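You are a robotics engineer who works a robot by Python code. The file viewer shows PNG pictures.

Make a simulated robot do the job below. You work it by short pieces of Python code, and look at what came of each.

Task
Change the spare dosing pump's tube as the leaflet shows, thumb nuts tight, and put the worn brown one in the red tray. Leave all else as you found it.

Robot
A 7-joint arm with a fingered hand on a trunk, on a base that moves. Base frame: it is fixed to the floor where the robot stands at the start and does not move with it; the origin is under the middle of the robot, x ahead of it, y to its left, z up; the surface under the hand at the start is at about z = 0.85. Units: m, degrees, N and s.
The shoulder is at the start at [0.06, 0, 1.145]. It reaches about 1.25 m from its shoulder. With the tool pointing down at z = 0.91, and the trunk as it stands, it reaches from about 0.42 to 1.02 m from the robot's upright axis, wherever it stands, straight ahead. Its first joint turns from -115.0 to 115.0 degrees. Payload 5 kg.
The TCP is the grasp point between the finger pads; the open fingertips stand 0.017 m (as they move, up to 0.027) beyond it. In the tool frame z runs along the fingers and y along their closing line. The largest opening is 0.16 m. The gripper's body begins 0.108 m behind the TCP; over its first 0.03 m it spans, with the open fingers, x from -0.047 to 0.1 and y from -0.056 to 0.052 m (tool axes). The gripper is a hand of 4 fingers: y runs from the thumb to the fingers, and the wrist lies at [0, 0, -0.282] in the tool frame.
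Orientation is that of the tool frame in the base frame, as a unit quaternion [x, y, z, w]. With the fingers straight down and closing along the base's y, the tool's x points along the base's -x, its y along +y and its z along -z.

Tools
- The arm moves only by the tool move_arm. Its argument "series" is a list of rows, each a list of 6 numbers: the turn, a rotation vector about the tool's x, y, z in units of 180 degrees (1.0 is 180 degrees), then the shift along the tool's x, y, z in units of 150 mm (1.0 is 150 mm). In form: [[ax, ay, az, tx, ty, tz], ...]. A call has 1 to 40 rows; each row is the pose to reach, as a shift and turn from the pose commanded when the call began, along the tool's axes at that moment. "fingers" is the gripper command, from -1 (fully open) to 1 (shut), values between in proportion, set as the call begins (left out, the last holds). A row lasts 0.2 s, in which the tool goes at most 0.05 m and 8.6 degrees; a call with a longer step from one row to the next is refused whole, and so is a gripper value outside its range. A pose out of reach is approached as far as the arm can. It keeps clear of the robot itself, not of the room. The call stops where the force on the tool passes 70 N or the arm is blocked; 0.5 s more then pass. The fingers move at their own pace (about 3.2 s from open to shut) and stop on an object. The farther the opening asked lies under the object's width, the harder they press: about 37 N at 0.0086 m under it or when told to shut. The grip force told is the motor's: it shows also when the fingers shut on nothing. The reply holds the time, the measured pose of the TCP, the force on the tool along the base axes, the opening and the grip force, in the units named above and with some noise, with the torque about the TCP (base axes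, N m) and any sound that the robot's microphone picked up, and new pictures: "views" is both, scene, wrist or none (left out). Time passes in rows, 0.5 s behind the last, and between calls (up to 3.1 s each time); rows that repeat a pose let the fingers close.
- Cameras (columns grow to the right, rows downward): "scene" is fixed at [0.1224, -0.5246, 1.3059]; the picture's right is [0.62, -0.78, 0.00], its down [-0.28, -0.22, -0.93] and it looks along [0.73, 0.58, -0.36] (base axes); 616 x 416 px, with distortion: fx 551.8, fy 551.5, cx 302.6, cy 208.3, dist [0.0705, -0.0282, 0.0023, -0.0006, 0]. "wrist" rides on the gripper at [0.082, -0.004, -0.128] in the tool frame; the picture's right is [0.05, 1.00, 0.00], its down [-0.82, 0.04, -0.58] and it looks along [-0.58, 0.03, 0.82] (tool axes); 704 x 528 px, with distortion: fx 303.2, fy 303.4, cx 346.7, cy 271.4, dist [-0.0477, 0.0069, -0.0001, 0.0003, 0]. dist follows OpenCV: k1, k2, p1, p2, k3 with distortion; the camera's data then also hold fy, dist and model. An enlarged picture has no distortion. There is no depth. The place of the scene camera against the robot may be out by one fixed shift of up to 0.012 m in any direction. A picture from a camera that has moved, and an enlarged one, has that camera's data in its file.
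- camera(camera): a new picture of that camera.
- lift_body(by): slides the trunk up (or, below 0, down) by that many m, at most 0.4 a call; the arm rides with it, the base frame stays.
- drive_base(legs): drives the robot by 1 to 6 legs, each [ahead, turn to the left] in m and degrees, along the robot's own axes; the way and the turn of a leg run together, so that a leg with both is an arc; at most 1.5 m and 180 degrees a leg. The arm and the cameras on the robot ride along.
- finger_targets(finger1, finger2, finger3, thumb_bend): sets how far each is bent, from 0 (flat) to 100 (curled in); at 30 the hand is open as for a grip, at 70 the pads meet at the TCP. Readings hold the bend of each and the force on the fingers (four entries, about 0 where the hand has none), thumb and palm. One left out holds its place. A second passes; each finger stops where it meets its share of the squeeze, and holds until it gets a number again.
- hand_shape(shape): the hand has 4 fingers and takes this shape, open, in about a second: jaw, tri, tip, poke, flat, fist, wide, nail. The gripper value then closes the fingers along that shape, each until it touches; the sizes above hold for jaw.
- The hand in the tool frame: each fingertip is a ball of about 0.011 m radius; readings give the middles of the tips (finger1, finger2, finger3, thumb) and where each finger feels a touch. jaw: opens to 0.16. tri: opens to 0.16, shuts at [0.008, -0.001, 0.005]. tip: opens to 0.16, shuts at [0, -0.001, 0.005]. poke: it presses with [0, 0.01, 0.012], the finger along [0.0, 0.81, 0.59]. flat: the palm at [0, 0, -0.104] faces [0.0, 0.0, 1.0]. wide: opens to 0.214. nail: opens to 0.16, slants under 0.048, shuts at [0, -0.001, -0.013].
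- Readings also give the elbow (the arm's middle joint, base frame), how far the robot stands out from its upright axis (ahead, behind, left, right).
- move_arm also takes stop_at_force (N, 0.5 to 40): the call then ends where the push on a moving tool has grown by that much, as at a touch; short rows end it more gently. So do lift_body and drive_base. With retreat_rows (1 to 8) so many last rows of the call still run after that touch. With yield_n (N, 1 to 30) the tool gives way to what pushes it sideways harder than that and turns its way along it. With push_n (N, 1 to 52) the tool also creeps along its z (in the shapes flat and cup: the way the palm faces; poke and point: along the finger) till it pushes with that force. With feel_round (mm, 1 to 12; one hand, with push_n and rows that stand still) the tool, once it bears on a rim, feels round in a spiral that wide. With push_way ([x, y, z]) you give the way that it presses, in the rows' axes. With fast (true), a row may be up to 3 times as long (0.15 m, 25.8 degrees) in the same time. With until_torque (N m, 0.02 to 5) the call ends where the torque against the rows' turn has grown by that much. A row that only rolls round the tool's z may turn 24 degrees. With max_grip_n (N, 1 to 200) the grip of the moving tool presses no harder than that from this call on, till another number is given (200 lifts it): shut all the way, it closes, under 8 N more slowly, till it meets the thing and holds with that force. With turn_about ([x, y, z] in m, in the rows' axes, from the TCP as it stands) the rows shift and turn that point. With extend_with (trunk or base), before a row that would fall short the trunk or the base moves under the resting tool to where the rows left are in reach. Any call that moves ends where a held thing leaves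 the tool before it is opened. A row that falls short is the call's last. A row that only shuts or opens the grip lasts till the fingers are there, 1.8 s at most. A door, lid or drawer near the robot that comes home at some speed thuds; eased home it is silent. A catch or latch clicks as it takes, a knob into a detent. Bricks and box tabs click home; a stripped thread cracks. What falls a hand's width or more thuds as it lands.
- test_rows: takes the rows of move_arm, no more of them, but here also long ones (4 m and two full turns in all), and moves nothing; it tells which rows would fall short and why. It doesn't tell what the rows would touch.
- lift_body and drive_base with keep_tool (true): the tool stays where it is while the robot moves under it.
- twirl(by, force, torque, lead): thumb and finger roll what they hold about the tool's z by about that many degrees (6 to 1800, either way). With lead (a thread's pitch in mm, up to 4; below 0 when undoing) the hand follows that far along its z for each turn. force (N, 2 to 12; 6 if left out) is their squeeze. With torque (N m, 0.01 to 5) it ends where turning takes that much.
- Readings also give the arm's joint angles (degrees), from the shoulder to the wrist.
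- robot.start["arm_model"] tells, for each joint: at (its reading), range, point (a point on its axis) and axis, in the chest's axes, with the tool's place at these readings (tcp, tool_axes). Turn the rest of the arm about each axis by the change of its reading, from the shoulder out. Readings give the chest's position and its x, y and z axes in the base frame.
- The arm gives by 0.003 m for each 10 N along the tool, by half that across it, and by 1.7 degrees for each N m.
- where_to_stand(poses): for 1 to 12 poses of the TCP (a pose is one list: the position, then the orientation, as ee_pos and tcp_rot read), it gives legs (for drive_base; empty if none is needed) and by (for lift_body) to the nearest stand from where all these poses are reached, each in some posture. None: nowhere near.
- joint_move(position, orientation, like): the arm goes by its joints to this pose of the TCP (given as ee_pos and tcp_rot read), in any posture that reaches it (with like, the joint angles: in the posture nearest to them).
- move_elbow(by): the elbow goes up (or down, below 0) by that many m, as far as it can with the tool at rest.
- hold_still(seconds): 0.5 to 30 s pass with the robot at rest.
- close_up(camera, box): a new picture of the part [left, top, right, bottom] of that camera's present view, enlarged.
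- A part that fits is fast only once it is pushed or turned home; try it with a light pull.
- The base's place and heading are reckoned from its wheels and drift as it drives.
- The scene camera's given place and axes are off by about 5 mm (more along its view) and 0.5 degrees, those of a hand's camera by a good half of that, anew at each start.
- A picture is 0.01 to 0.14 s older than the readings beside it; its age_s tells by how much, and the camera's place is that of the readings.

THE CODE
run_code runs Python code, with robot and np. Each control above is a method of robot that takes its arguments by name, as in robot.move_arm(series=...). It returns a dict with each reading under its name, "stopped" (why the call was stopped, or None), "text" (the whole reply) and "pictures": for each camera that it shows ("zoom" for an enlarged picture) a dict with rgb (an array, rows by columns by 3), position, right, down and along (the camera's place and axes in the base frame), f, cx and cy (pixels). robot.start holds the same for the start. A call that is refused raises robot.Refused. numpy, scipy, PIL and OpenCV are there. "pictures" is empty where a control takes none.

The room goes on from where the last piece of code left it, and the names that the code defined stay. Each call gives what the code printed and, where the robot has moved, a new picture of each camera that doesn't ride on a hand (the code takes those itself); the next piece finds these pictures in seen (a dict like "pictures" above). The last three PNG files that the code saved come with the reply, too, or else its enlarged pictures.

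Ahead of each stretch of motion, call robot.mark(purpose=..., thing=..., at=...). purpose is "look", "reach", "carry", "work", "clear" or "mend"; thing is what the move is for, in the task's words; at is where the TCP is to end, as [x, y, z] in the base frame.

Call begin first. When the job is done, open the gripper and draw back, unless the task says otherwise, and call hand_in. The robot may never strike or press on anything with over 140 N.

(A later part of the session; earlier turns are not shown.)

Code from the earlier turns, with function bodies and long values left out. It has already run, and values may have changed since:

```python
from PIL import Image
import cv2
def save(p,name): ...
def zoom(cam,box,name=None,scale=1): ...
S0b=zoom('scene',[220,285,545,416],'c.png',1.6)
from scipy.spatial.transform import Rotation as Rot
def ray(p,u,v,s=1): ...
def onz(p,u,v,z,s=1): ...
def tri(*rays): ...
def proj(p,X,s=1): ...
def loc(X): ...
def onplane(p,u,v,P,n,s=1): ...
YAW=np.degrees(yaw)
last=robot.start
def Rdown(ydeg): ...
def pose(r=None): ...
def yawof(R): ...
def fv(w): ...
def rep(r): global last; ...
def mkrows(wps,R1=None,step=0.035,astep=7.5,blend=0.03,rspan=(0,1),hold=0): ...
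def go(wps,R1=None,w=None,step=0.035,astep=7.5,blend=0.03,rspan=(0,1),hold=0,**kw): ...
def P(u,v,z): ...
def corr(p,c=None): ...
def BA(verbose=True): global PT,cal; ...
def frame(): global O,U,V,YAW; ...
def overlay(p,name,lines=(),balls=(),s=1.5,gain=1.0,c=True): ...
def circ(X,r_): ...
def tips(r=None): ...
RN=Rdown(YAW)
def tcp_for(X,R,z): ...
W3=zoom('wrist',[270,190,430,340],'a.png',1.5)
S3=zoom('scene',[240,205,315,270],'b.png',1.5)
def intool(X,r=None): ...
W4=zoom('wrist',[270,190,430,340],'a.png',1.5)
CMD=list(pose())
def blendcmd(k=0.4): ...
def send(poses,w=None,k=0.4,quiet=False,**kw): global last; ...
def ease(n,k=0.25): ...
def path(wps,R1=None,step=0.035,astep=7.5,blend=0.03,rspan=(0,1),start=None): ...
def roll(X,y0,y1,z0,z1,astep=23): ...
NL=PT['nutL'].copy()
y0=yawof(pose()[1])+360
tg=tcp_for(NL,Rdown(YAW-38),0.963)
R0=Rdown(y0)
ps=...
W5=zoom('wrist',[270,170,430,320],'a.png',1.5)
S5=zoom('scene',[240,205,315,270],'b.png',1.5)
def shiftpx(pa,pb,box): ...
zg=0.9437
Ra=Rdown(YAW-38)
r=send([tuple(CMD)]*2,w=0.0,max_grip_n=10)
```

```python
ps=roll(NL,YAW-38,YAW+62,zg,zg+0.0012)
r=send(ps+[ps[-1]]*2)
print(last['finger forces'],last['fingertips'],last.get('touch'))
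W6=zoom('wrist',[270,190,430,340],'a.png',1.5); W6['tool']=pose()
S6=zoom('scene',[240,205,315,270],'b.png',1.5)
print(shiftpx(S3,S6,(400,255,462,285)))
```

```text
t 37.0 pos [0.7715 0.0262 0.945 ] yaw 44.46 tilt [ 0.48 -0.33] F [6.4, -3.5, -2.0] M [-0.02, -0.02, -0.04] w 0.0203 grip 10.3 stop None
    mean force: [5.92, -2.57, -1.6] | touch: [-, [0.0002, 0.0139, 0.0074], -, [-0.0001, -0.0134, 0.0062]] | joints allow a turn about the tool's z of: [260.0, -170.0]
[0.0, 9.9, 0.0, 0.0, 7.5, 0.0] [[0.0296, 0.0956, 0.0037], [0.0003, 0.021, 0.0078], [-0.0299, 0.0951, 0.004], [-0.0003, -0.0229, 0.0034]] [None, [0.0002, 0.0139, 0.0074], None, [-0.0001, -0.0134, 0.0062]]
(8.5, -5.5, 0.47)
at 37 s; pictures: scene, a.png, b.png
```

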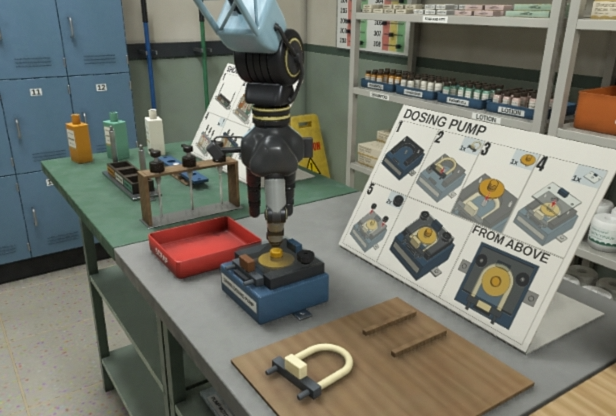

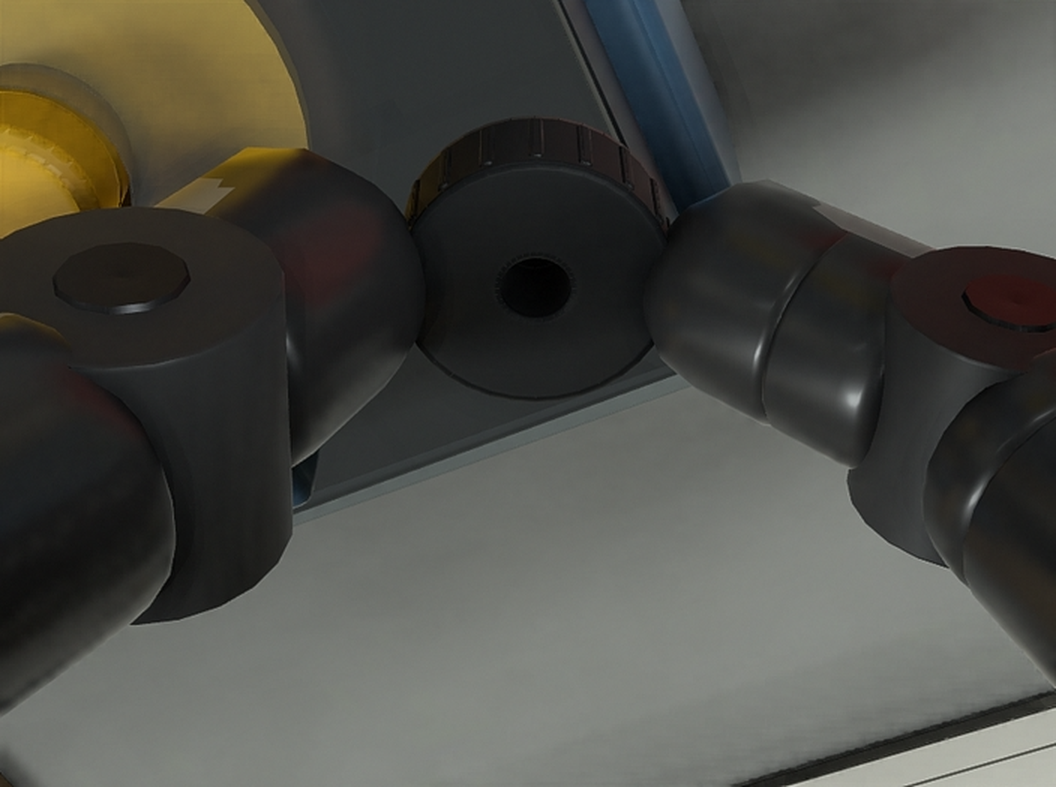

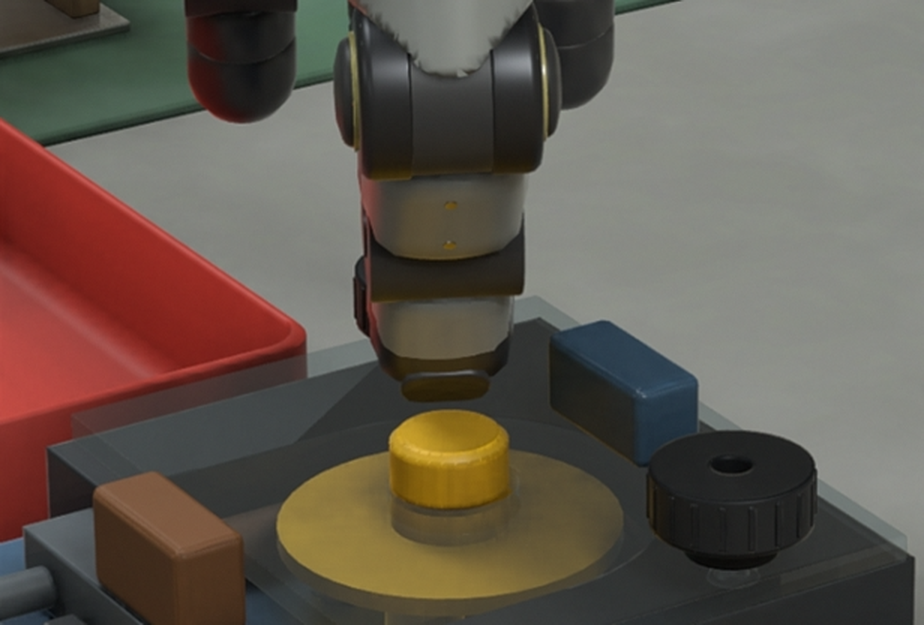

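```python
def about(C,ang,dz,astep=23):
    p0,R0=CMD
    for n in range(1,41):
        sf=ease(n,0.15)
        if np.max(np.diff(sf))*abs(ang)<=astep: break
    out=[]
    for a in sf[1:]:
        Q=Rot.from_euler('z',ang*a,degrees=True); c=np.array([C[0],C[1],0])
        out.append((c+Q.apply(p0-c)+[0,0,dz*a],Q*R0))
    return out
def nutrise(ref,box,pic=None):
    pic=pic or zoom('scene',[240,205,315,270])
    dx,dy,q=shiftpx(ref,pic,box); return -dy/5.35,dx,q
boxL=(400,255,462,285); boxR=(700,449,762,479)
def undo_cycle(N,ya,yb,box,pull=0.002):
    # open, turn back
    ycur=yawof(CMD[1]); z0=CMD[0][2]
    send([tuple(CMD)]+roll(N,ycur,ya,z0,state['z']),w=0.032,quiet=True)
    h=nutrise(S3,box); e=intool(N)
    p,R=pose(); C=N+(CMD[0]-p)
    send([tuple(CMD)]+about(C,yb-ya,pull),w=0.017,max_grip_n=10,quiet=True,k=0.0)
    print('t',last['time_s'],'rise %.2f dx %.1f q %.2f'%h,'e',e[:2].round(1),'pos',pose()[0],'F',last['contact_force'],'Mz',last['moment'][2],'w',last['width'],'grip',last['grip_force'],'touch',last.get('touch') and [last['touch'][1],last['touch'][3]],last['stopped'], [l for l in last['text'].split('\n') if 'sound' in l or 'heard' in l])
    state['z']=0.9432+max(h[0],0)/1000+0.0003 if h[2]>0.8 else state['z']+0.0003
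    return h
state={'z':0.9438}
for i in range(3): undo_cycle(NL,YAW-38,YAW+62,boxL)
W6=zoom('wrist',[270,190,430,340],'a.png',1.5); W6['tool']=pose()
S6=zoom('scene',[240,205,315,270],'b.png',1.5)
```

```text
t 43.0 rise 0.75 dx -0.5 q 0.99 e [ 1.6 -1.2] pos [0.7722 0.0266 0.9445] F [2.4, -4.4, 0.1] Mz -0.02 w 0.0226 grip 9.4 touch [[-0.0001, 0.0124, 0.0068], [-0.0002, -0.0147, 0.0063]] None []
t 49.2 rise 1.03 dx 0.0 q 0.99 e [ 0.1 -0.6] pos [0.7697 0.0258 0.9458] F [6.1, -3.2, -0.4] Mz -0.02 w 0.0225 grip 10.1 touch [[-0.0002, 0.0141, 0.0066], [0.0005, -0.0118, 0.0054]] None []
t 55.2 rise 1.21 dx -0.5 q 0.99 e [-0.4 -0.2] pos [0.768  0.0249 0.9463] F [5.9, -2.7, -2.4] Mz -0.05 w 0.0223 grip 9.3 touch [[-0.0009, 0.0142, 0.0051], [0.0012, -0.0123, 0.0055]] None []
at 55 s; pictures: scene, a.png, b.png
```

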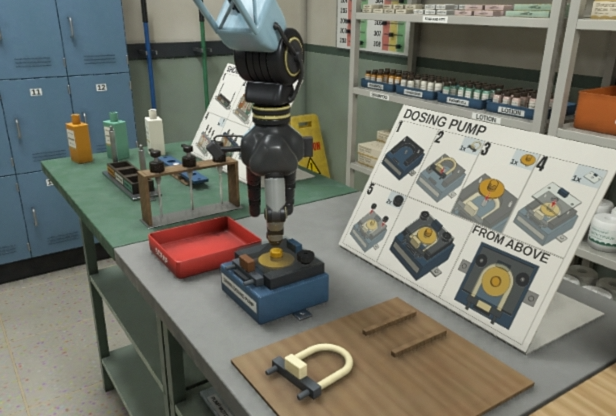

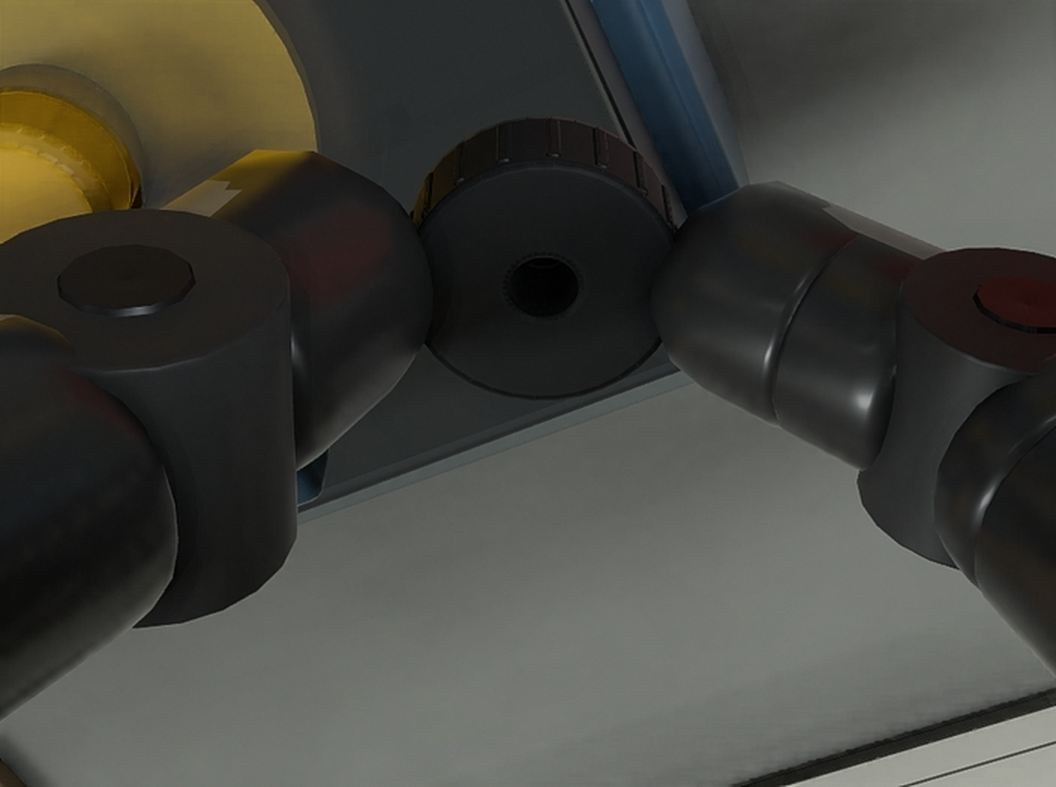

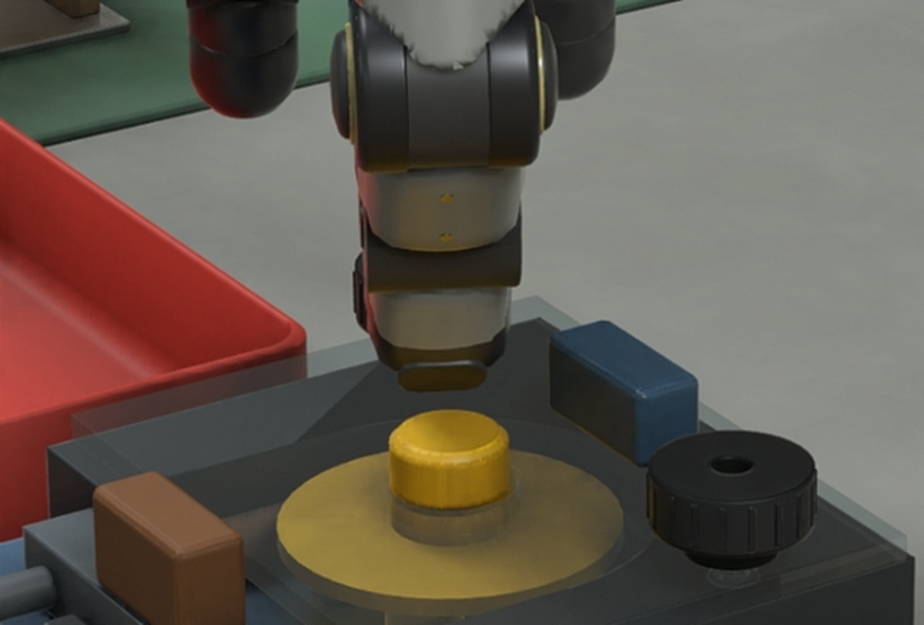

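```python
NL=NL+[0.001,0.0003,0]
def nut_in_wrist(p):
    # centre of the dark bore in the standard wrist enlargement (1.5 scale px)
    g=cv2.GaussianBlur(cv2.cvtColor(p['rgb'],cv2.COLOR_RGB2GRAY).astype(np.float32),(0,0),1.5)
    sub=g[140:260,300:420]; lo=np.percentile(sub,2); med=np.median(sub)
    m=(sub<lo+(med-lo)*0.5).astype(np.uint8)
    n,lab,st,ce=cv2.connectedComponentsWithStats(m)
    best=None
    for i in range(1,n):
        x,y,w_,h_,a=st[i]
        if 35<w_<65 and 25<h_<60 and a>500: best=((x+w_/2+300)*1.5,(y+h_/2+140)*1.5,w_*1.5)
    return best
print(nut_in_wrist(W6),nut_in_wrist(W3))
ends=[S6]; 
for i in range(3):
    undo_cycle(NL,YAW-38,YAW+62,boxL,pull=0.0025)
    ends.append(zoom('scene',[240,205,315,270]))
    Wn=zoom('wrist',[270,190,430,340]); print('   bore',nut_in_wrist(Wn),'tips',last['fingertips'][1],last['fingertips'][3])
    F=np.array(last['contact_force'])
    if np.linalg.norm(F)<1.8: break
def strip(pics,box,name,sc=3,gain=1.6):
    x0,y0,x1,y1=[int(b/1.5) for b in box]
    ims=[cv2.resize(np.clip(255*(p['rgb'][y0:y1,x0:x1]/255.)**(1/gain),0,255).astype(np.uint8),None,fx=sc,fy=sc,interpolation=cv2.INTER_CUBIC) for p in pics]
    Image.fromarray(np.hstack(ims)).save(name)
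strip([S3]+ends,(335,210,430,400),'a.png')
```

```text
(np.float64(543.0), np.float64(288.0), np.float64(72.0)) (np.float64(535.5), np.float64(304.5), np.float64(78.0))
Traceback (most recent call last):
  File "code20", line 17, in <module>
    undo_cycle(NL,YAW-38,YAW+62,boxL,pull=0.0025)
    ~~~~~~~~~~^^^^^^^^^^^^^^^^^^^^^^^^^^^^^^^^^^^
  File "code19", line 19, in undo_cycle
    send([tuple(CMD)]+roll(N,ycur,ya,z0,state['z']),w=0.032,quiet=True)
    ~~~~^^^^^^^^^^^^^^^^^^^^^^^^^^^^^^^^^^^^^^^^^^^^^^^^^^^^^^^^^^^^^^^
  File "code16", line 17, in send
    r=robot.move_arm(series=rows,**kw)
Refused: row 2 steps farther than a row can; nothing moved
at 55 s; pictures: scene
```

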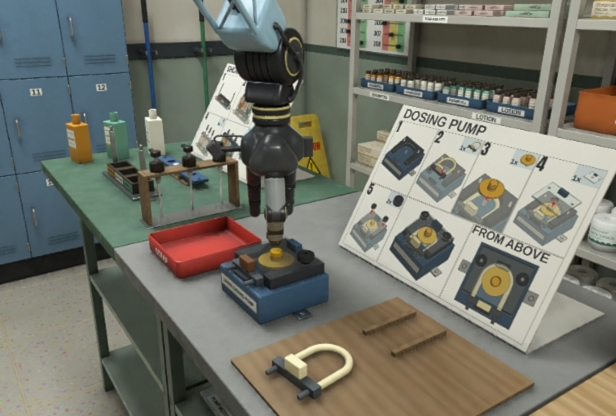

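```python
def rollto(X,y1,z1,astep=23,ang=None):
    p0,R0=CMD; y0=yawof(R0)
    ang=((y1-y0+180)%360-180) if ang is None else ang
    tilt=(Rdown(y0).inv()*R0).as_rotvec(); off=p0-tcp_for(X,Rdown(y0),p0[2])
    for n in range(1,41):
        sf=ease(n,0.15)
        if np.max(np.diff(sf))*abs(ang)<=astep: break
    out=[]
    for i,a in enumerate(sf[1:]):
        b=(i+1)/n
        R=Rdown(y0+ang*a); tl=Rot.from_rotvec(Rdown(y0).apply(tilt)*(1-b))
        out.append((tcp_for(X,R,p0[2]+(z1-p0[2])*b)+off*(1-b),tl*R))
    return out
def undo_cycle(N,ya,yb,box,pull=0.002,first=False,grip=10,wg=0.017):
    if not first: send([tuple(CMD)]+rollto(N,ya,state['z']),w=0.032,quiet=True,k=0.1)
    h=nutrise(S3,box); e=intool(N)
    send([tuple(CMD)]+about(N,yb-ya,pull),w=wg,max_grip_n=grip,quiet=True,k=0.0)
    print('t',last['time_s'],'rise %.2f dx %.1f q %.2f'%h,'e',e[:2].round(1),'pos',pose()[0],'F',last['contact_force'],'Mz',last['moment'][2],'w',last['width'],'grip',last['grip_force'],'touch',last.get('touch') and [last['touch'][1],last['touch'][3]],last['stopped'], [l for l in last['text'].split('\n') if 'sound' in l or 'heard' in l])
    state['z']=0.9432+max(h[0],0)/1000+0.0003 if h[2]>0.8 else state['z']+0.0003
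    return h
def strip(pics,box,name,sc=3,gain=1.6):
    x0,y0,x1,y1=[int(b/1.5) for b in box]
    ims=[cv2.resize(np.clip(255*(p['rgb'][y0:y1,x0:x1]/255.)**(1/gain),0,255).astype(np.uint8),None,fx=sc,fy=sc,interpolation=cv2.INTER_CUBIC) for p in pics]
    Image.fromarray(np.hstack(ims)).save(name)
for i in range(3):
    undo_cycle(NL,YAW-38,YAW+62,boxL,pull=0.0025)
    ends.append(zoom('scene',[240,205,315,270]))
    Wn=zoom('wrist',[270,190,430,340]); print('   bore',nut_in_wrist(Wn),'tips',last['fingertips'][1],last['fingertips'][3])
    F=np.array(last['contact_force'])
    if np.linalg.norm(F)<1.8: break
strip([S3]+ends,(335,210,430,400),'a.png')
```

```text
t 61.2 rise 1.50 dx -0.5 q 0.99 e [ 1.  -0.7] pos [0.7701 0.0265 0.9465] F [2.1, -0.6, 0.2] Mz -0.02 w 0.023 grip 9.8 touch [[-0.0016, 0.013, 0.0073], [0.0011, -0.0135, 0.0084]] None []
   bore (np.float64(525.75), np.float64(287.25), np.float64(70.5)) tips [0.0002, 0.0201, 0.0055] [0.0001, -0.0228, 0.003]
t 66.5 rise 1.78 dx -0.5 q 0.99 e [-0.6  0.3] pos [0.7701 0.0263 0.9463] F [1.7, -1.5, -0.9] Mz -0.04 w 0.0237 grip 10.5 touch [[-0.0015, 0.0124, 0.0061], [0.0006, -0.0132, 0.0052]] None []
   bore (np.float64(529.5), np.float64(291.75), np.float64(72.0)) tips [0.0002, 0.0205, 0.0052] [0.0003, -0.0236, 0.0041]
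t 71.7 rise 1.96 dx -0.5 q 0.99 e [-0.4 -0.4] pos [0.7702 0.0254 0.9481] F [2.8, -2.4, -3.5] Mz 0.0 w 0.0224 grip 9.7 touch [[-0.0009, 0.012, 0.0079], [0.0001, -0.0126, 0.0075]] None []
   bore (np.float64(528.0), np.float64(285.75), np.float64(72.0)) tips [0.0001, 0.0216, 0.0058] [0.0003, -0.0235, 0.0035]
at 72 s; pictures: scene, a.png
```

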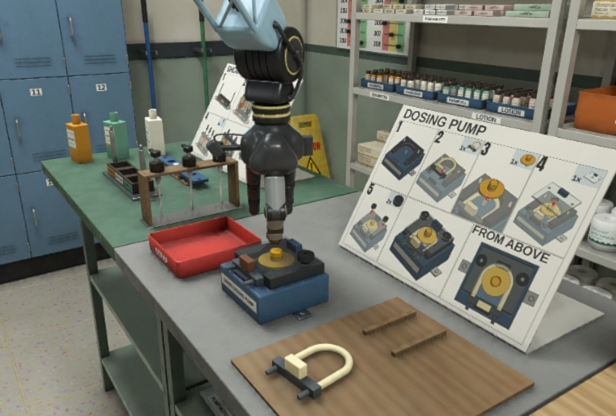

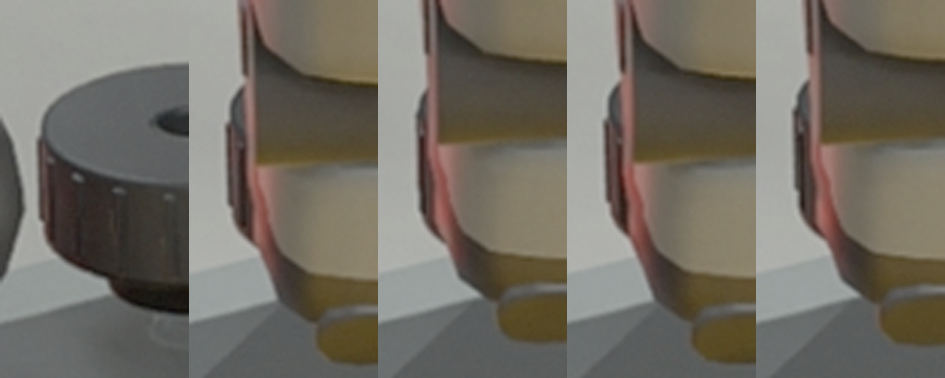

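```python
def edge_mid(pic,x0,x1,y0,y1):
    g=cv2.resize(cv2.cvtColor(pic['rgb'],cv2.COLOR_RGB2GRAY).astype(np.float32),None,fx=1.5,fy=1.5,interpolation=cv2.INTER_CUBIC)
    c=g[y0:y1,x0:x1].mean(1); thr=(c[:4].mean()+c.min())/2+8
    d=np.where(c<thr)[0]
    return (d.min()+y0,d.max()+y0) if len(d) else None
print([edge_mid(p,356,360,205,335) for p in [S3,S5]+ends])
for i in range(3):
    h=undo_cycle(NL,YAW-38,YAW+62,boxL,pull=0.003)
    ends.append(zoom('scene',[240,205,315,270]))
    em=edge_mid(ends[-1],356,360,205,335); base=edge_mid(S3,356,360,205,335)
    lift=(base[0]-em[0])/5.35-h[0]
    print('   edge',em,'lift over start',round(lift,2))
    if lift>1.3 or np.linalg.norm(last['contact_force'])<1.5: break
strip([S3]+ends[-4:],(335,210,430,400),'a.png')
```

```text
[(np.int64(265), np.int64(331)), (np.int64(262), np.int64(328)), (np.int64(257), np.int64(322)), (np.int64(259), np.int64(316)), (np.int64(254), np.int64(319)), (np.int64(254), np.int64(317))]
t 77.7 rise 2.24 dx -0.5 q 0.99 e [ 0.5 -1.9] pos [0.7717 0.0264 0.9463] F [2.7, -4.9, -2.1] Mz 0.0 w 0.0241 grip 10.2 touch [[-0.0006, 0.0131, 0.0057], [-0.0001, -0.0145, 0.0066]] None []
   edge (np.int64(251), np.int64(317)) lift over start 0.37
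t 84.1 rise 2.52 dx -0.5 q 0.99 e [ 0.4 -1.5] pos [0.77   0.026  0.9487] F [3.2, -3.8, -2.8] Mz 0.0 w 0.0231 grip 10.0 touch [[0.0011, 0.0129, 0.0073], [-0.0011, -0.013, 0.0066]] None []
   edge (np.int64(250), np.int64(315)) lift over start 0.28
t 90.1 rise 2.80 dx -0.5 q 0.99 e [ 0.1 -0.2] pos [0.7713 0.0258 0.9473] F [4.5, -1.5, -3.6] Mz -0.03 w 0.0229 grip 10.2 touch [[0.0, 0.0133, 0.0057], [0.0005, -0.0133, 0.0063]] None []
   edge (np.int64(248), np.int64(315)) lift over start 0.37
at 90 s; pictures: scene, a.png
```

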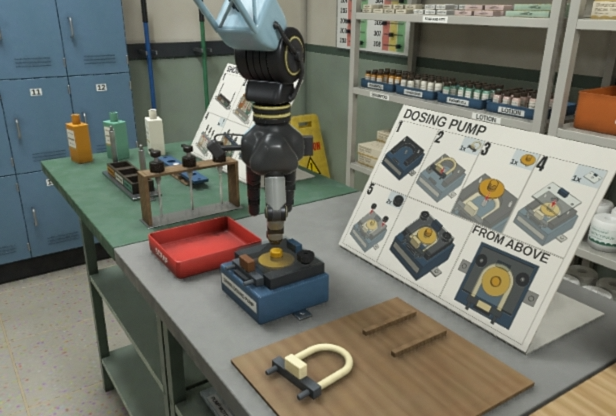

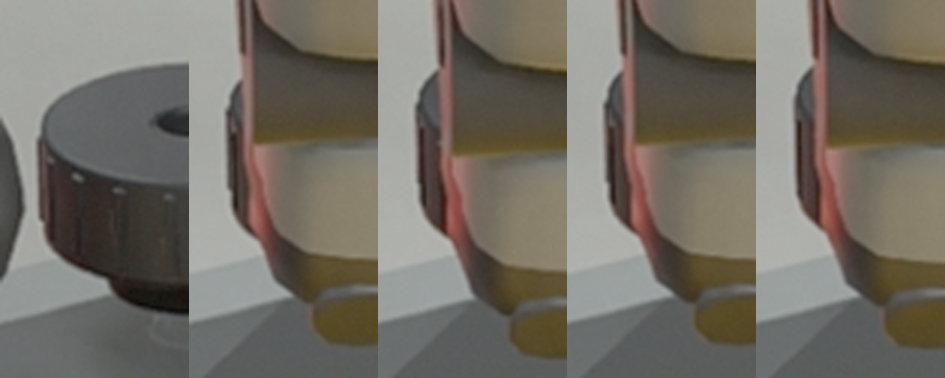

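```python
base=edge_mid(S3,356,360,205,335)
def runL(n,ya=-45,yb=66):
    for i in range(n):
        h=undo_cycle(NL,YAW+ya,YAW+yb,boxL,pull=0.003)
        ends.append(zoom('scene',[240,205,315,270]))
        em=edge_mid(ends[-1],356,360,190,335)
        lift=(base[0]-em[0])/5.35-h[0]
        print('   edge',em,'lift over start',round(lift,2))
        if lift>1.2 or np.linalg.norm(last['contact_force'])<1.5 or last['stopped']: break
    strip([S3]+ends[-4:],(335,190,430,400),'a.png')
runL(6)
```

```text
t 96.3 rise 3.08 dx -0.5 q 0.99 e [ 0.5 -1.7] pos [0.7713 0.0273 0.9481] F [5.6, -3.0, -1.1] Mz -0.05 w 0.0217 grip 10.2 touch [[0.0008, 0.0127, 0.0077], [-0.0003, -0.014, 0.0068]] None []
   edge (np.int64(190), np.int64(308)) lift over start 10.93
at 96 s; pictures: scene, a.png
```

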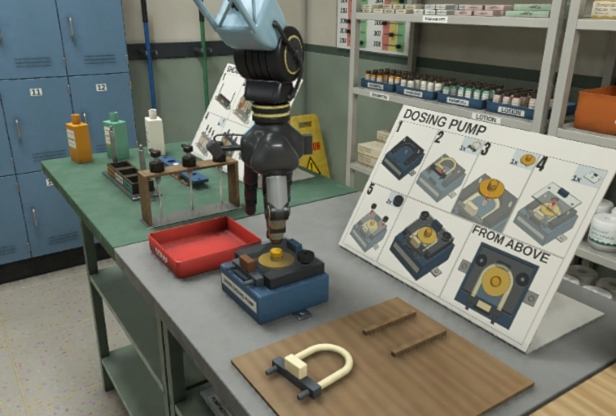

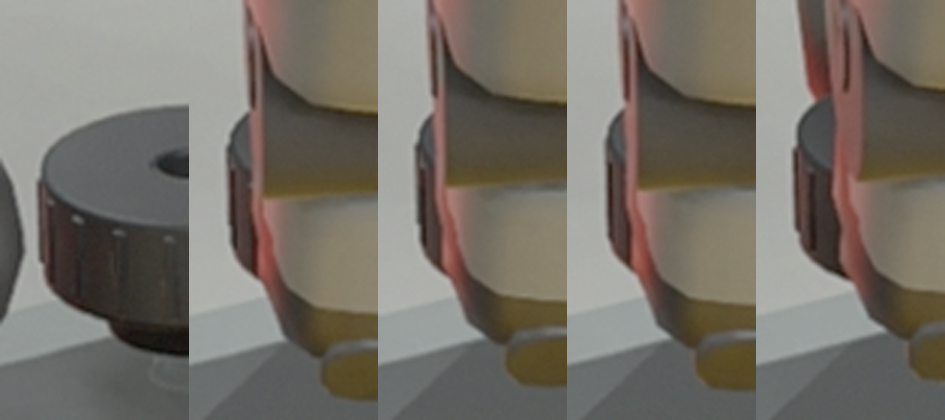

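```python
def edge_rise(pic,box=(346,280,368,346),ref=None):
    dx,dy,q=shiftpx(ref or S3,pic,box); return -dy/5.35,dx,q
print(edge_rise(ends[-1]),edge_rise(S5))
def runL(n,ya=-45,yb=66):
    for i in range(n):
        h=undo_cycle(NL,YAW+ya,YAW+yb,boxL,pull=0.003)
        ends.append(zoom('scene',[240,205,315,270]))
        er=edge_rise(ends[-1]); lift=er[0]-h[0]
        print('   edge',er,'lift over start',round(lift,2))
        if lift>1.2 or np.linalg.norm(last['contact_force'])<1.5 or last['stopped']: break
    strip([S3]+ends[-4:],(335,190,430,400),'a.png')
if abs(edge_rise(ends[-1])[0]-3.4)<0.6: runL(6)
```

```text
(3.3644859813084116, -0.5, 0.97) (0.28037383177570097, 0.5, 0.97)
t 102.6 rise 3.36 dx -0.5 q 0.99 e [-0.5 -0.2] pos [0.7696 0.026  0.9475] F [3.8, -1.6, -2.3] Mz -0.02 w 0.0219 grip 10.3 touch [[-0.001, 0.0126, 0.0058], [0.0005, -0.0134, 0.0061]] None []
   edge (3.551401869158879, 0.0, 0.97) lift over start 0.19
t 108.4 rise 3.64 dx -0.5 q 0.99 e [0.4 0.1] pos [0.7703 0.0277 0.9507] F [-0.3, -0.1, 0.5] Mz -0.02 w 0.0218 grip 9.5 touch [[0.0008, 0.0127, 0.0061], [0.0, -0.0131, 0.0045]] None []
   edge (6.822429906542056, -14.0, 0.96) lift over start 3.18
at 108 s; pictures: scene, a.png
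```

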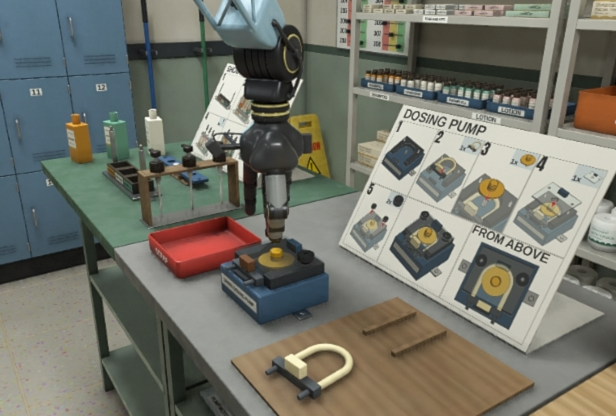

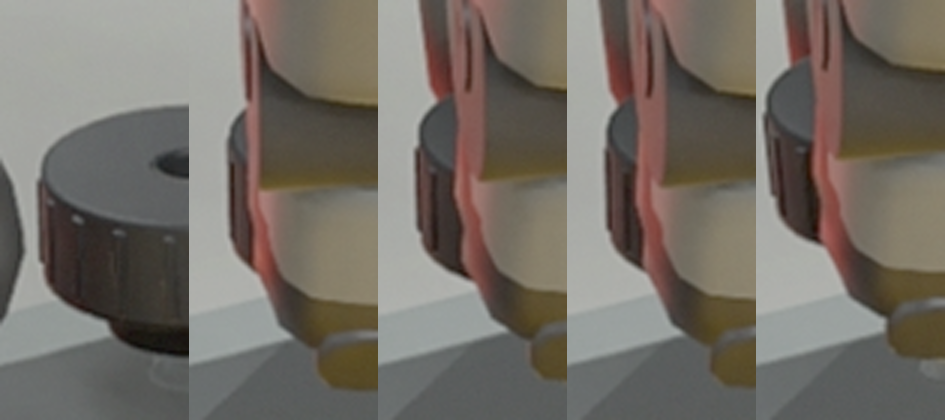

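```python
Sb=corr(S0b)
print('rails',[loc(onz(Sb,*q,0.8665,1.6)).round(0) for q in ((441,402),(594,342),(527,464),(685,400))])
print('board',[loc(onz(Sb,*q,0.8585,1.6)).round(0) for q in ((34,489),(541,297),(950,552))])
print('leaflet',loc(onz(Sb,362,142,0.85,1.6)),loc(onz(Sb,927,466,0.85,1.6)))
Wn=zoom('wrist',[270,190,430,340],'b.png',1.5); Wn['tool']=pose(); print(nut_in_wrist(Wn))
spotL=P(125,-315,0); spotL[2]=0.8765
RL=Rdown(YAW-66)
robot.mark(purpose='carry',thing='left thumb nut',at=list(spotL))
p0=CMD[0].copy()
ps=path([p0+[0,0,0.012]],step=0.006)
ps+=path([p0+[0,0,0.05],[*P(110,-200,0)[:2],1.0],spotL+[0,0,0.06],spotL+[0,0,0.012]],RL,step=0.04,astep=8.3,rspan=(0.03,0.95),start=ps[-1])
print(len(ps))
r=send(ps)
Wn=zoom('wrist',[230,150,470,380],'a.png',1.5)
Sn=zoom('scene',[380,290,500,390],'c.png',1.5)
```

```text
rails [array([  83., -173.,  -55.]), array([ 179., -174.,  -55.]), array([  83., -231.,  -55.]), array([ 177., -234.,  -55.])]
board [array([ -98., -118.,  -63.]), array([ 197., -117.,  -63.]), array([ 193., -364.,  -63.])]
leaflet [248.5251 103.723  -71.2165] [ 247.8199 -314.9987  -71.2165]
(np.float64(529.5), np.float64(286.5), np.float64(72.0))
27
t 114.2 pos [ 0.7092 -0.3362  0.8893] yaw -83.93 tilt [ 0.14 -0.45] F [0.4, 0.7, 0.0] M [-0.01, 0.0, -0.01] w 0.0218 grip 9.8 stop None
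    touch: [-, [0.0002, 0.0127, 0.0065], -, [0.0003, -0.0126, 0.0044]] | joints allow a turn about the tool's z of: [160.0, -270.0]
at 114 s; pictures: scene, b.png, a.png, c.png
```

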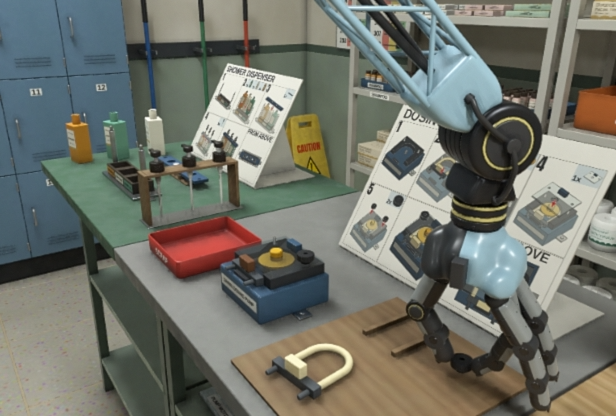

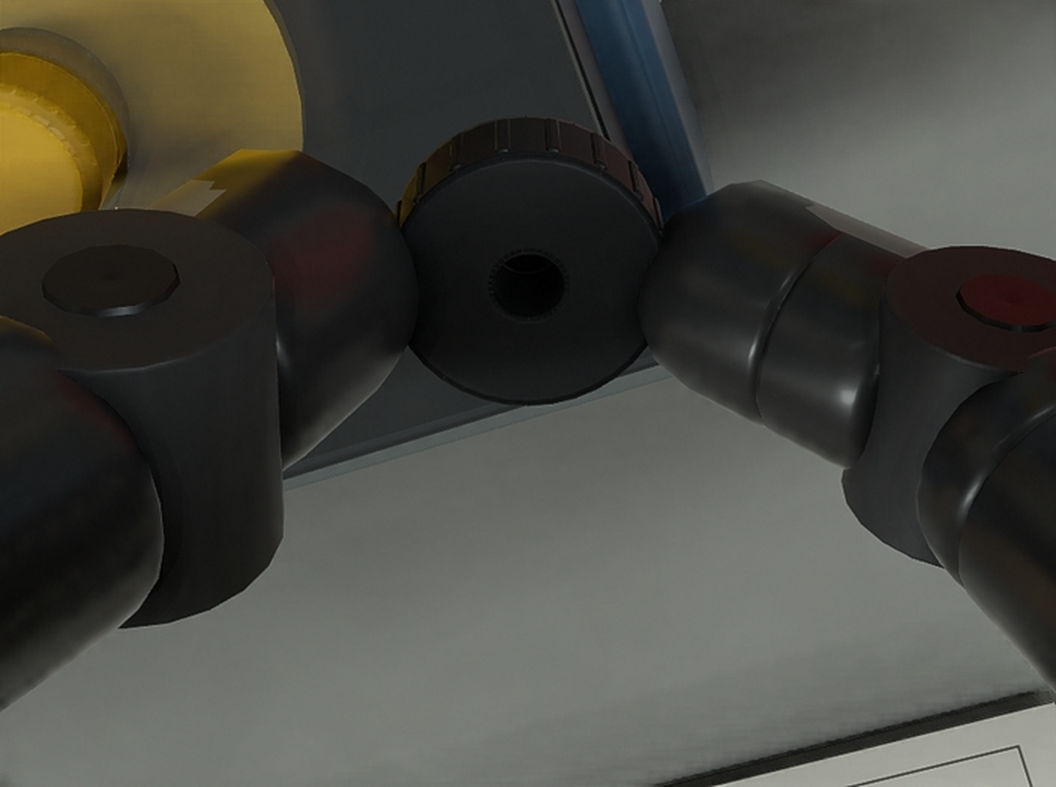

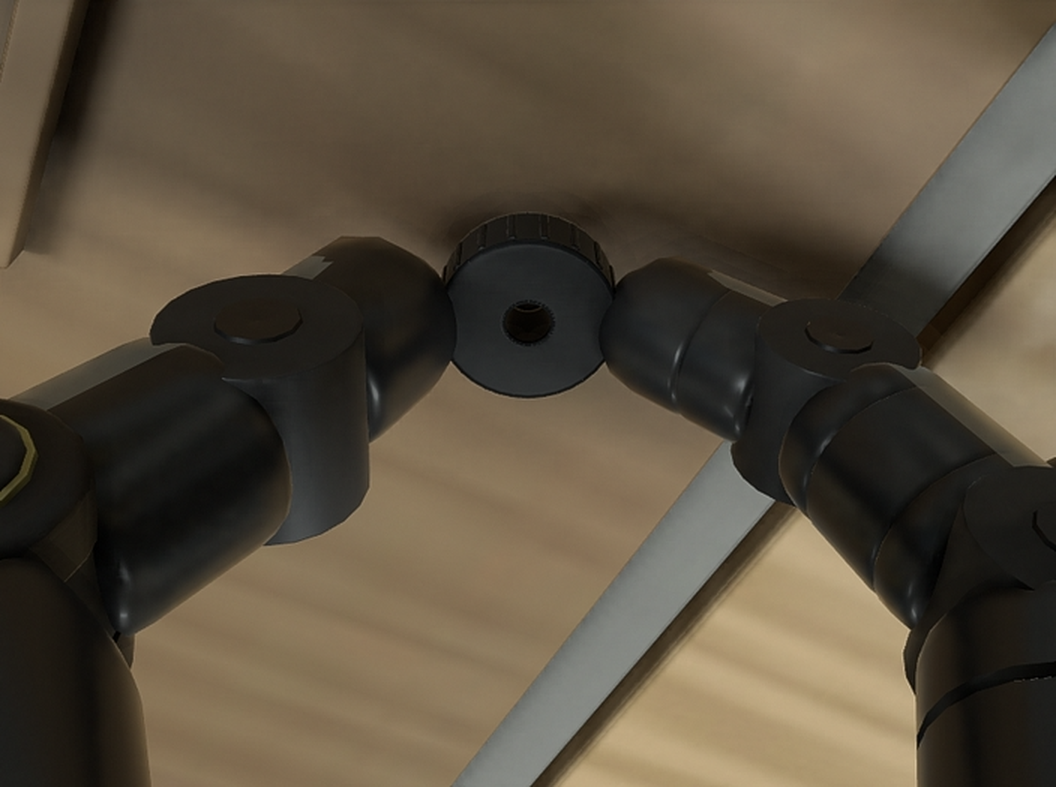

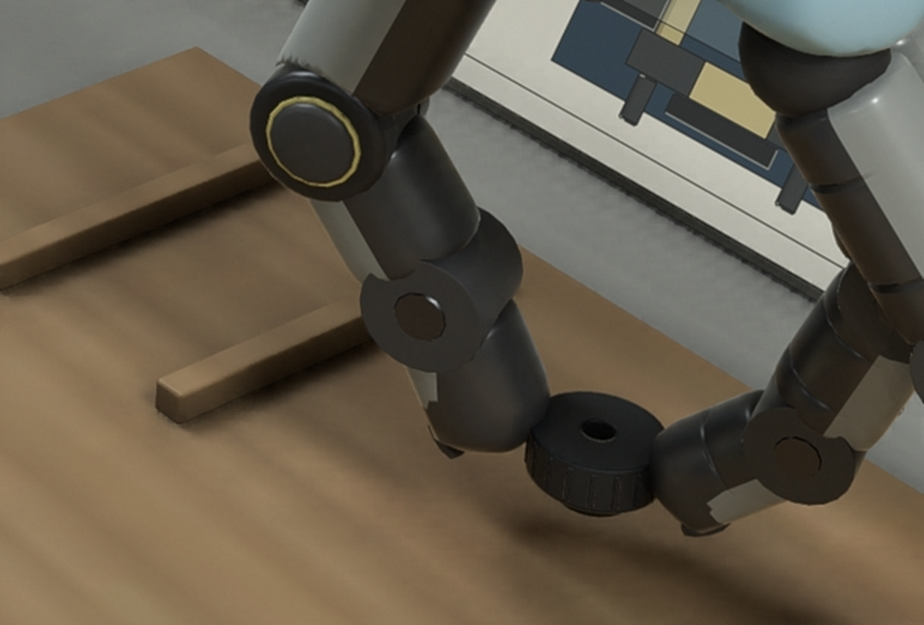

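```python
r=send(path([spotL-[0,0,0.003]],RL,step=0.003),stop_at_force=2.5)
print(last['finger forces'])
zsetL=pose()[0][2]
robot.mark(purpose='clear',thing='left thumb nut',at=list(CMD[0]+[0,0,0.04]))
r=send([tuple(CMD)],w=0.035)
SnL=zoom('scene',[420,320,500,390],'c.png',1.5)
WnL=zoom('wrist',[270,190,430,340],'a.png',1.5); WnL['tool']=pose(); poseL=pose()
```

```text
t 116.2 pos [ 0.7097 -0.3345  0.8756] yaw -83.81 tilt [0.11 0.01] F [0.4, 0.2, 1.3] M [-0.01, 0.02, -0.01] w 0.0219 grip 9.8 stop stopped in row 7: the force on the tool changed by as much as was asked; the commanded pose now lies on the row's line, as far along as the tool got
    touch: [-, [-0.0006, 0.0128, 0.0055], -, [0.0003, -0.0129, 0.0049]] | joints allow a turn about the tool's z of: [160.0, -270.0] | stopped in row 7: the force on the tool changed by as much as was asked; the commanded pose now lies on the row's line, as far along as the tool got
[0.0, 9.0, 0.1, 0.0, 8.9, 0.0]
t 117.7 pos [ 0.7096 -0.3346  0.8751] yaw -83.93 tilt [0.11 0.01] F [-0.5, -0.3, 0.9] M [-0.01, -0.02, -0.01] w 0.0356 grip 0.1 stop None
    mean force: [-0.06, 0.08, 0.66] | joints allow a turn about the tool's z of: [160.0, -270.0]
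at 118 s; pictures: scene, c.png, a.png
```

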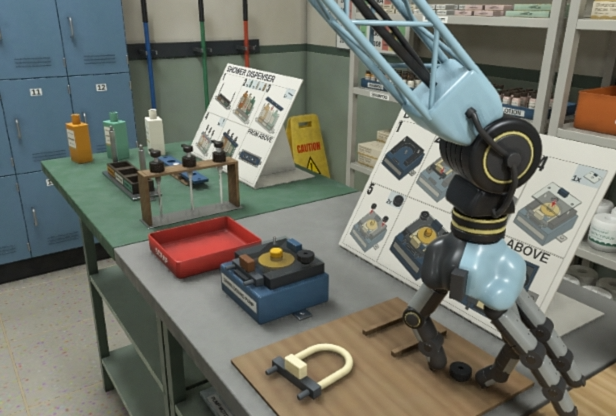

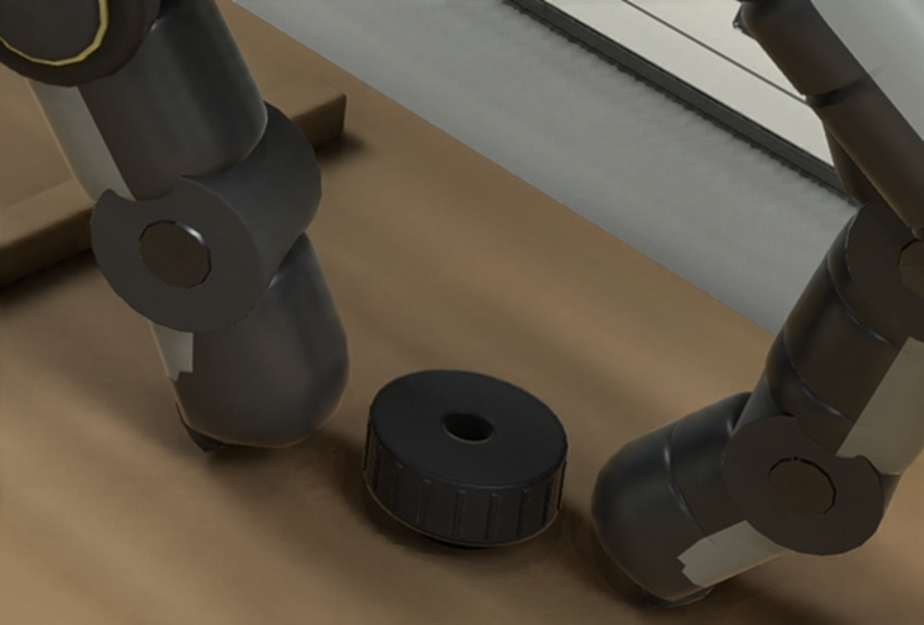

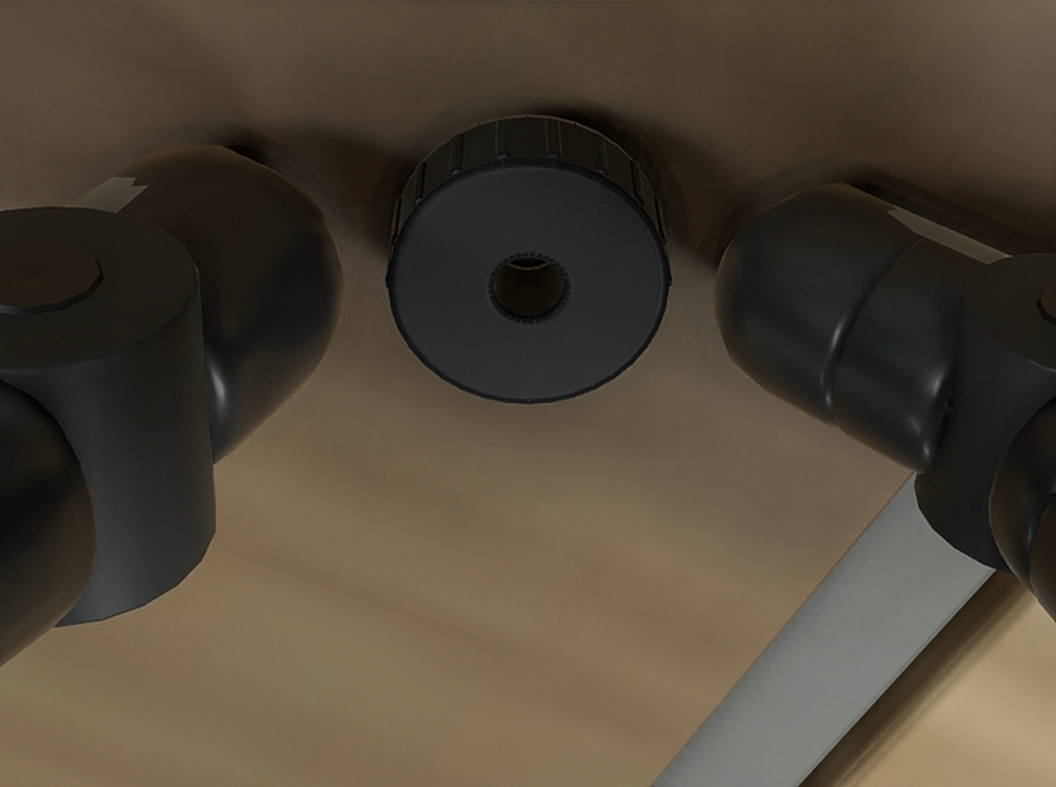

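```python
NR=PT['nutR']+[0.0013,0.0003,0]
tg=tcp_for(NR,RL,0.9428)
robot.mark(purpose='reach',thing='right thumb nut',at=list(tg))
p0=CMD[0].copy()
ps=path([p0+[0,0,0.07],[*P(90,-170,0)[:2],1.0],tg+[0,0,0.055],tg+[0,0,0.021]],RL,step=0.04)
r=send(ps,w=0.034)
W7=zoom('wrist',[270,170,430,320],'a.png',1.5); W7['tool']=pose()
S7=zoom('scene',[240,205,315,270],'b.png',1.5)
b=nut_in_wrist(W7); print(b)
if b: print(onz(corr(W7),b[0],b[1],0.9407,1.5),NR)
```

```text
t 120.8 pos [ 0.7427 -0.0627  0.9632] yaw -84.38 tilt [-0.35  0.21] F [-0.2, 0.6, -1.2] M [0.0, 0.02, 0.01] w 0.0349 grip 0.0 stop None
    joints allow a turn about the tool's z of: [140.0, -300.0]
(np.float64(540.0), np.float64(315.0), np.float64(66.0))
[ 0.74   -0.0613  0.9407] [ 0.7411 -0.0617  0.9405]
at 121 s; pictures: scene, a.png, b.png
```

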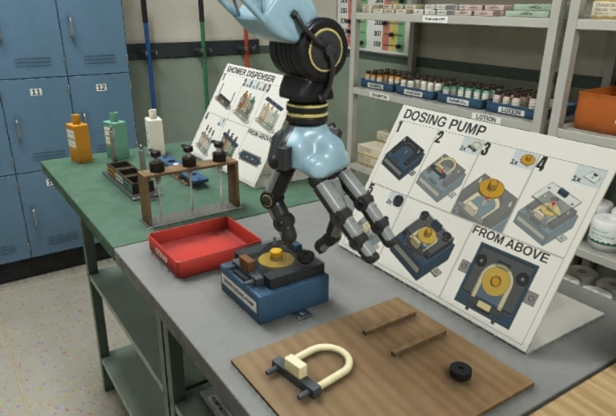

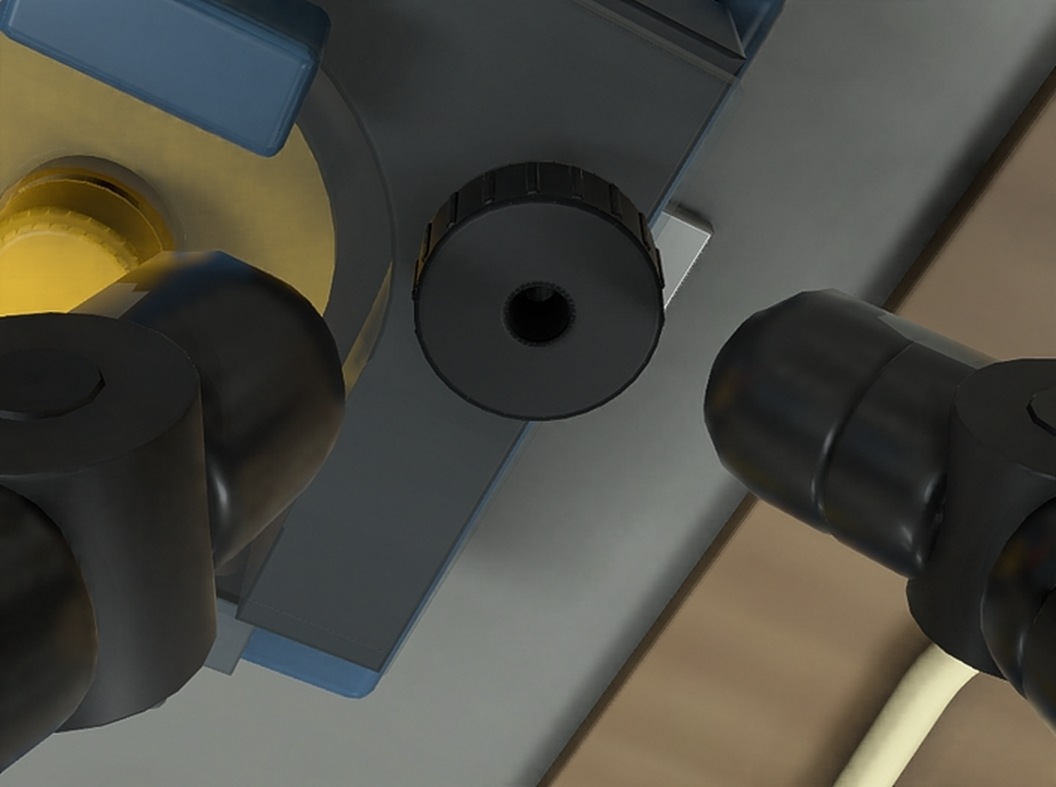

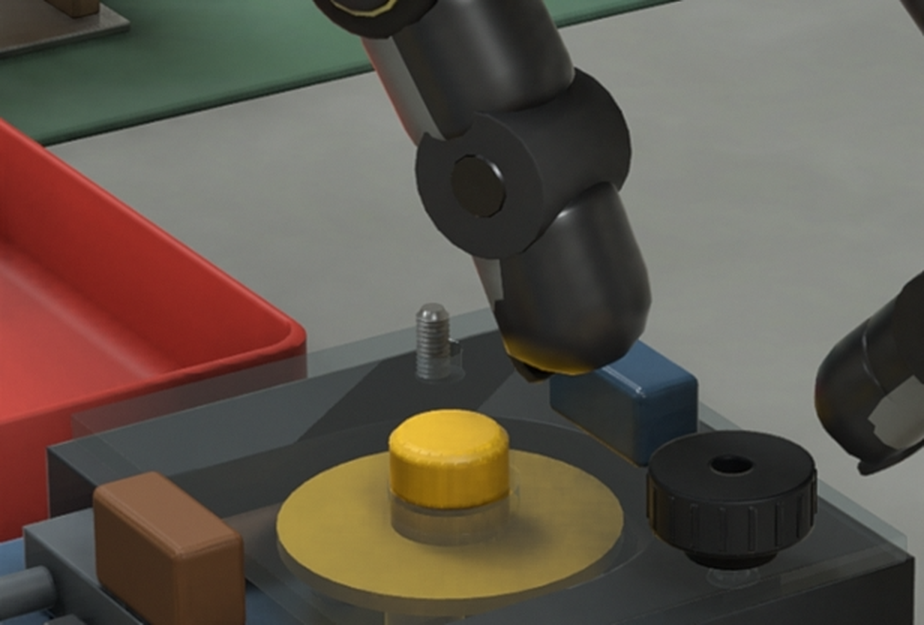

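```python
NR=PT['nutR']+[0.0007,0.0003,0]
tg=tcp_for(NR,RL,0.9428)
r=send(path([tg],RL,step=0.008),stop_at_force=4,k=0.2)
robot.mark(purpose='work',thing='right thumb nut',at=list(tg))
state['z']=0.9432
h=undo_cycle(NR,YAW-66,YAW+45,boxR,pull=0.0005,first=True,grip=22,wg=0.013)
Wn=zoom('wrist',[270,190,430,340],'a.png',1.5)
Sn=zoom('scene',[240,205,315,270],'b.png',1.5)
```

```text
t 122.2 pos [ 0.7421 -0.0635  0.9425] yaw -84.50 tilt [ 0.01 -0.23] F [0.6, 0.4, 0.4] M [-0.02, -0.02, -0.03] w 0.0349 grip 0.1 stop None
    joints allow a turn about the tool's z of: [140.0, -300.0]
t 124.7 rise 0.09 dx 0.0 q 0.94 e [-1.4 -2. ] pos [ 0.7422 -0.0631  0.9428] F [-0.6, -5.0, 0.7] Mz 0.01 w 0.0226 grip 21.9 touch [[0.0009, 0.0124, 0.0061], [-0.0008, -0.0136, 0.0057]] None []
at 125 s; pictures: scene, a.png, b.png
```

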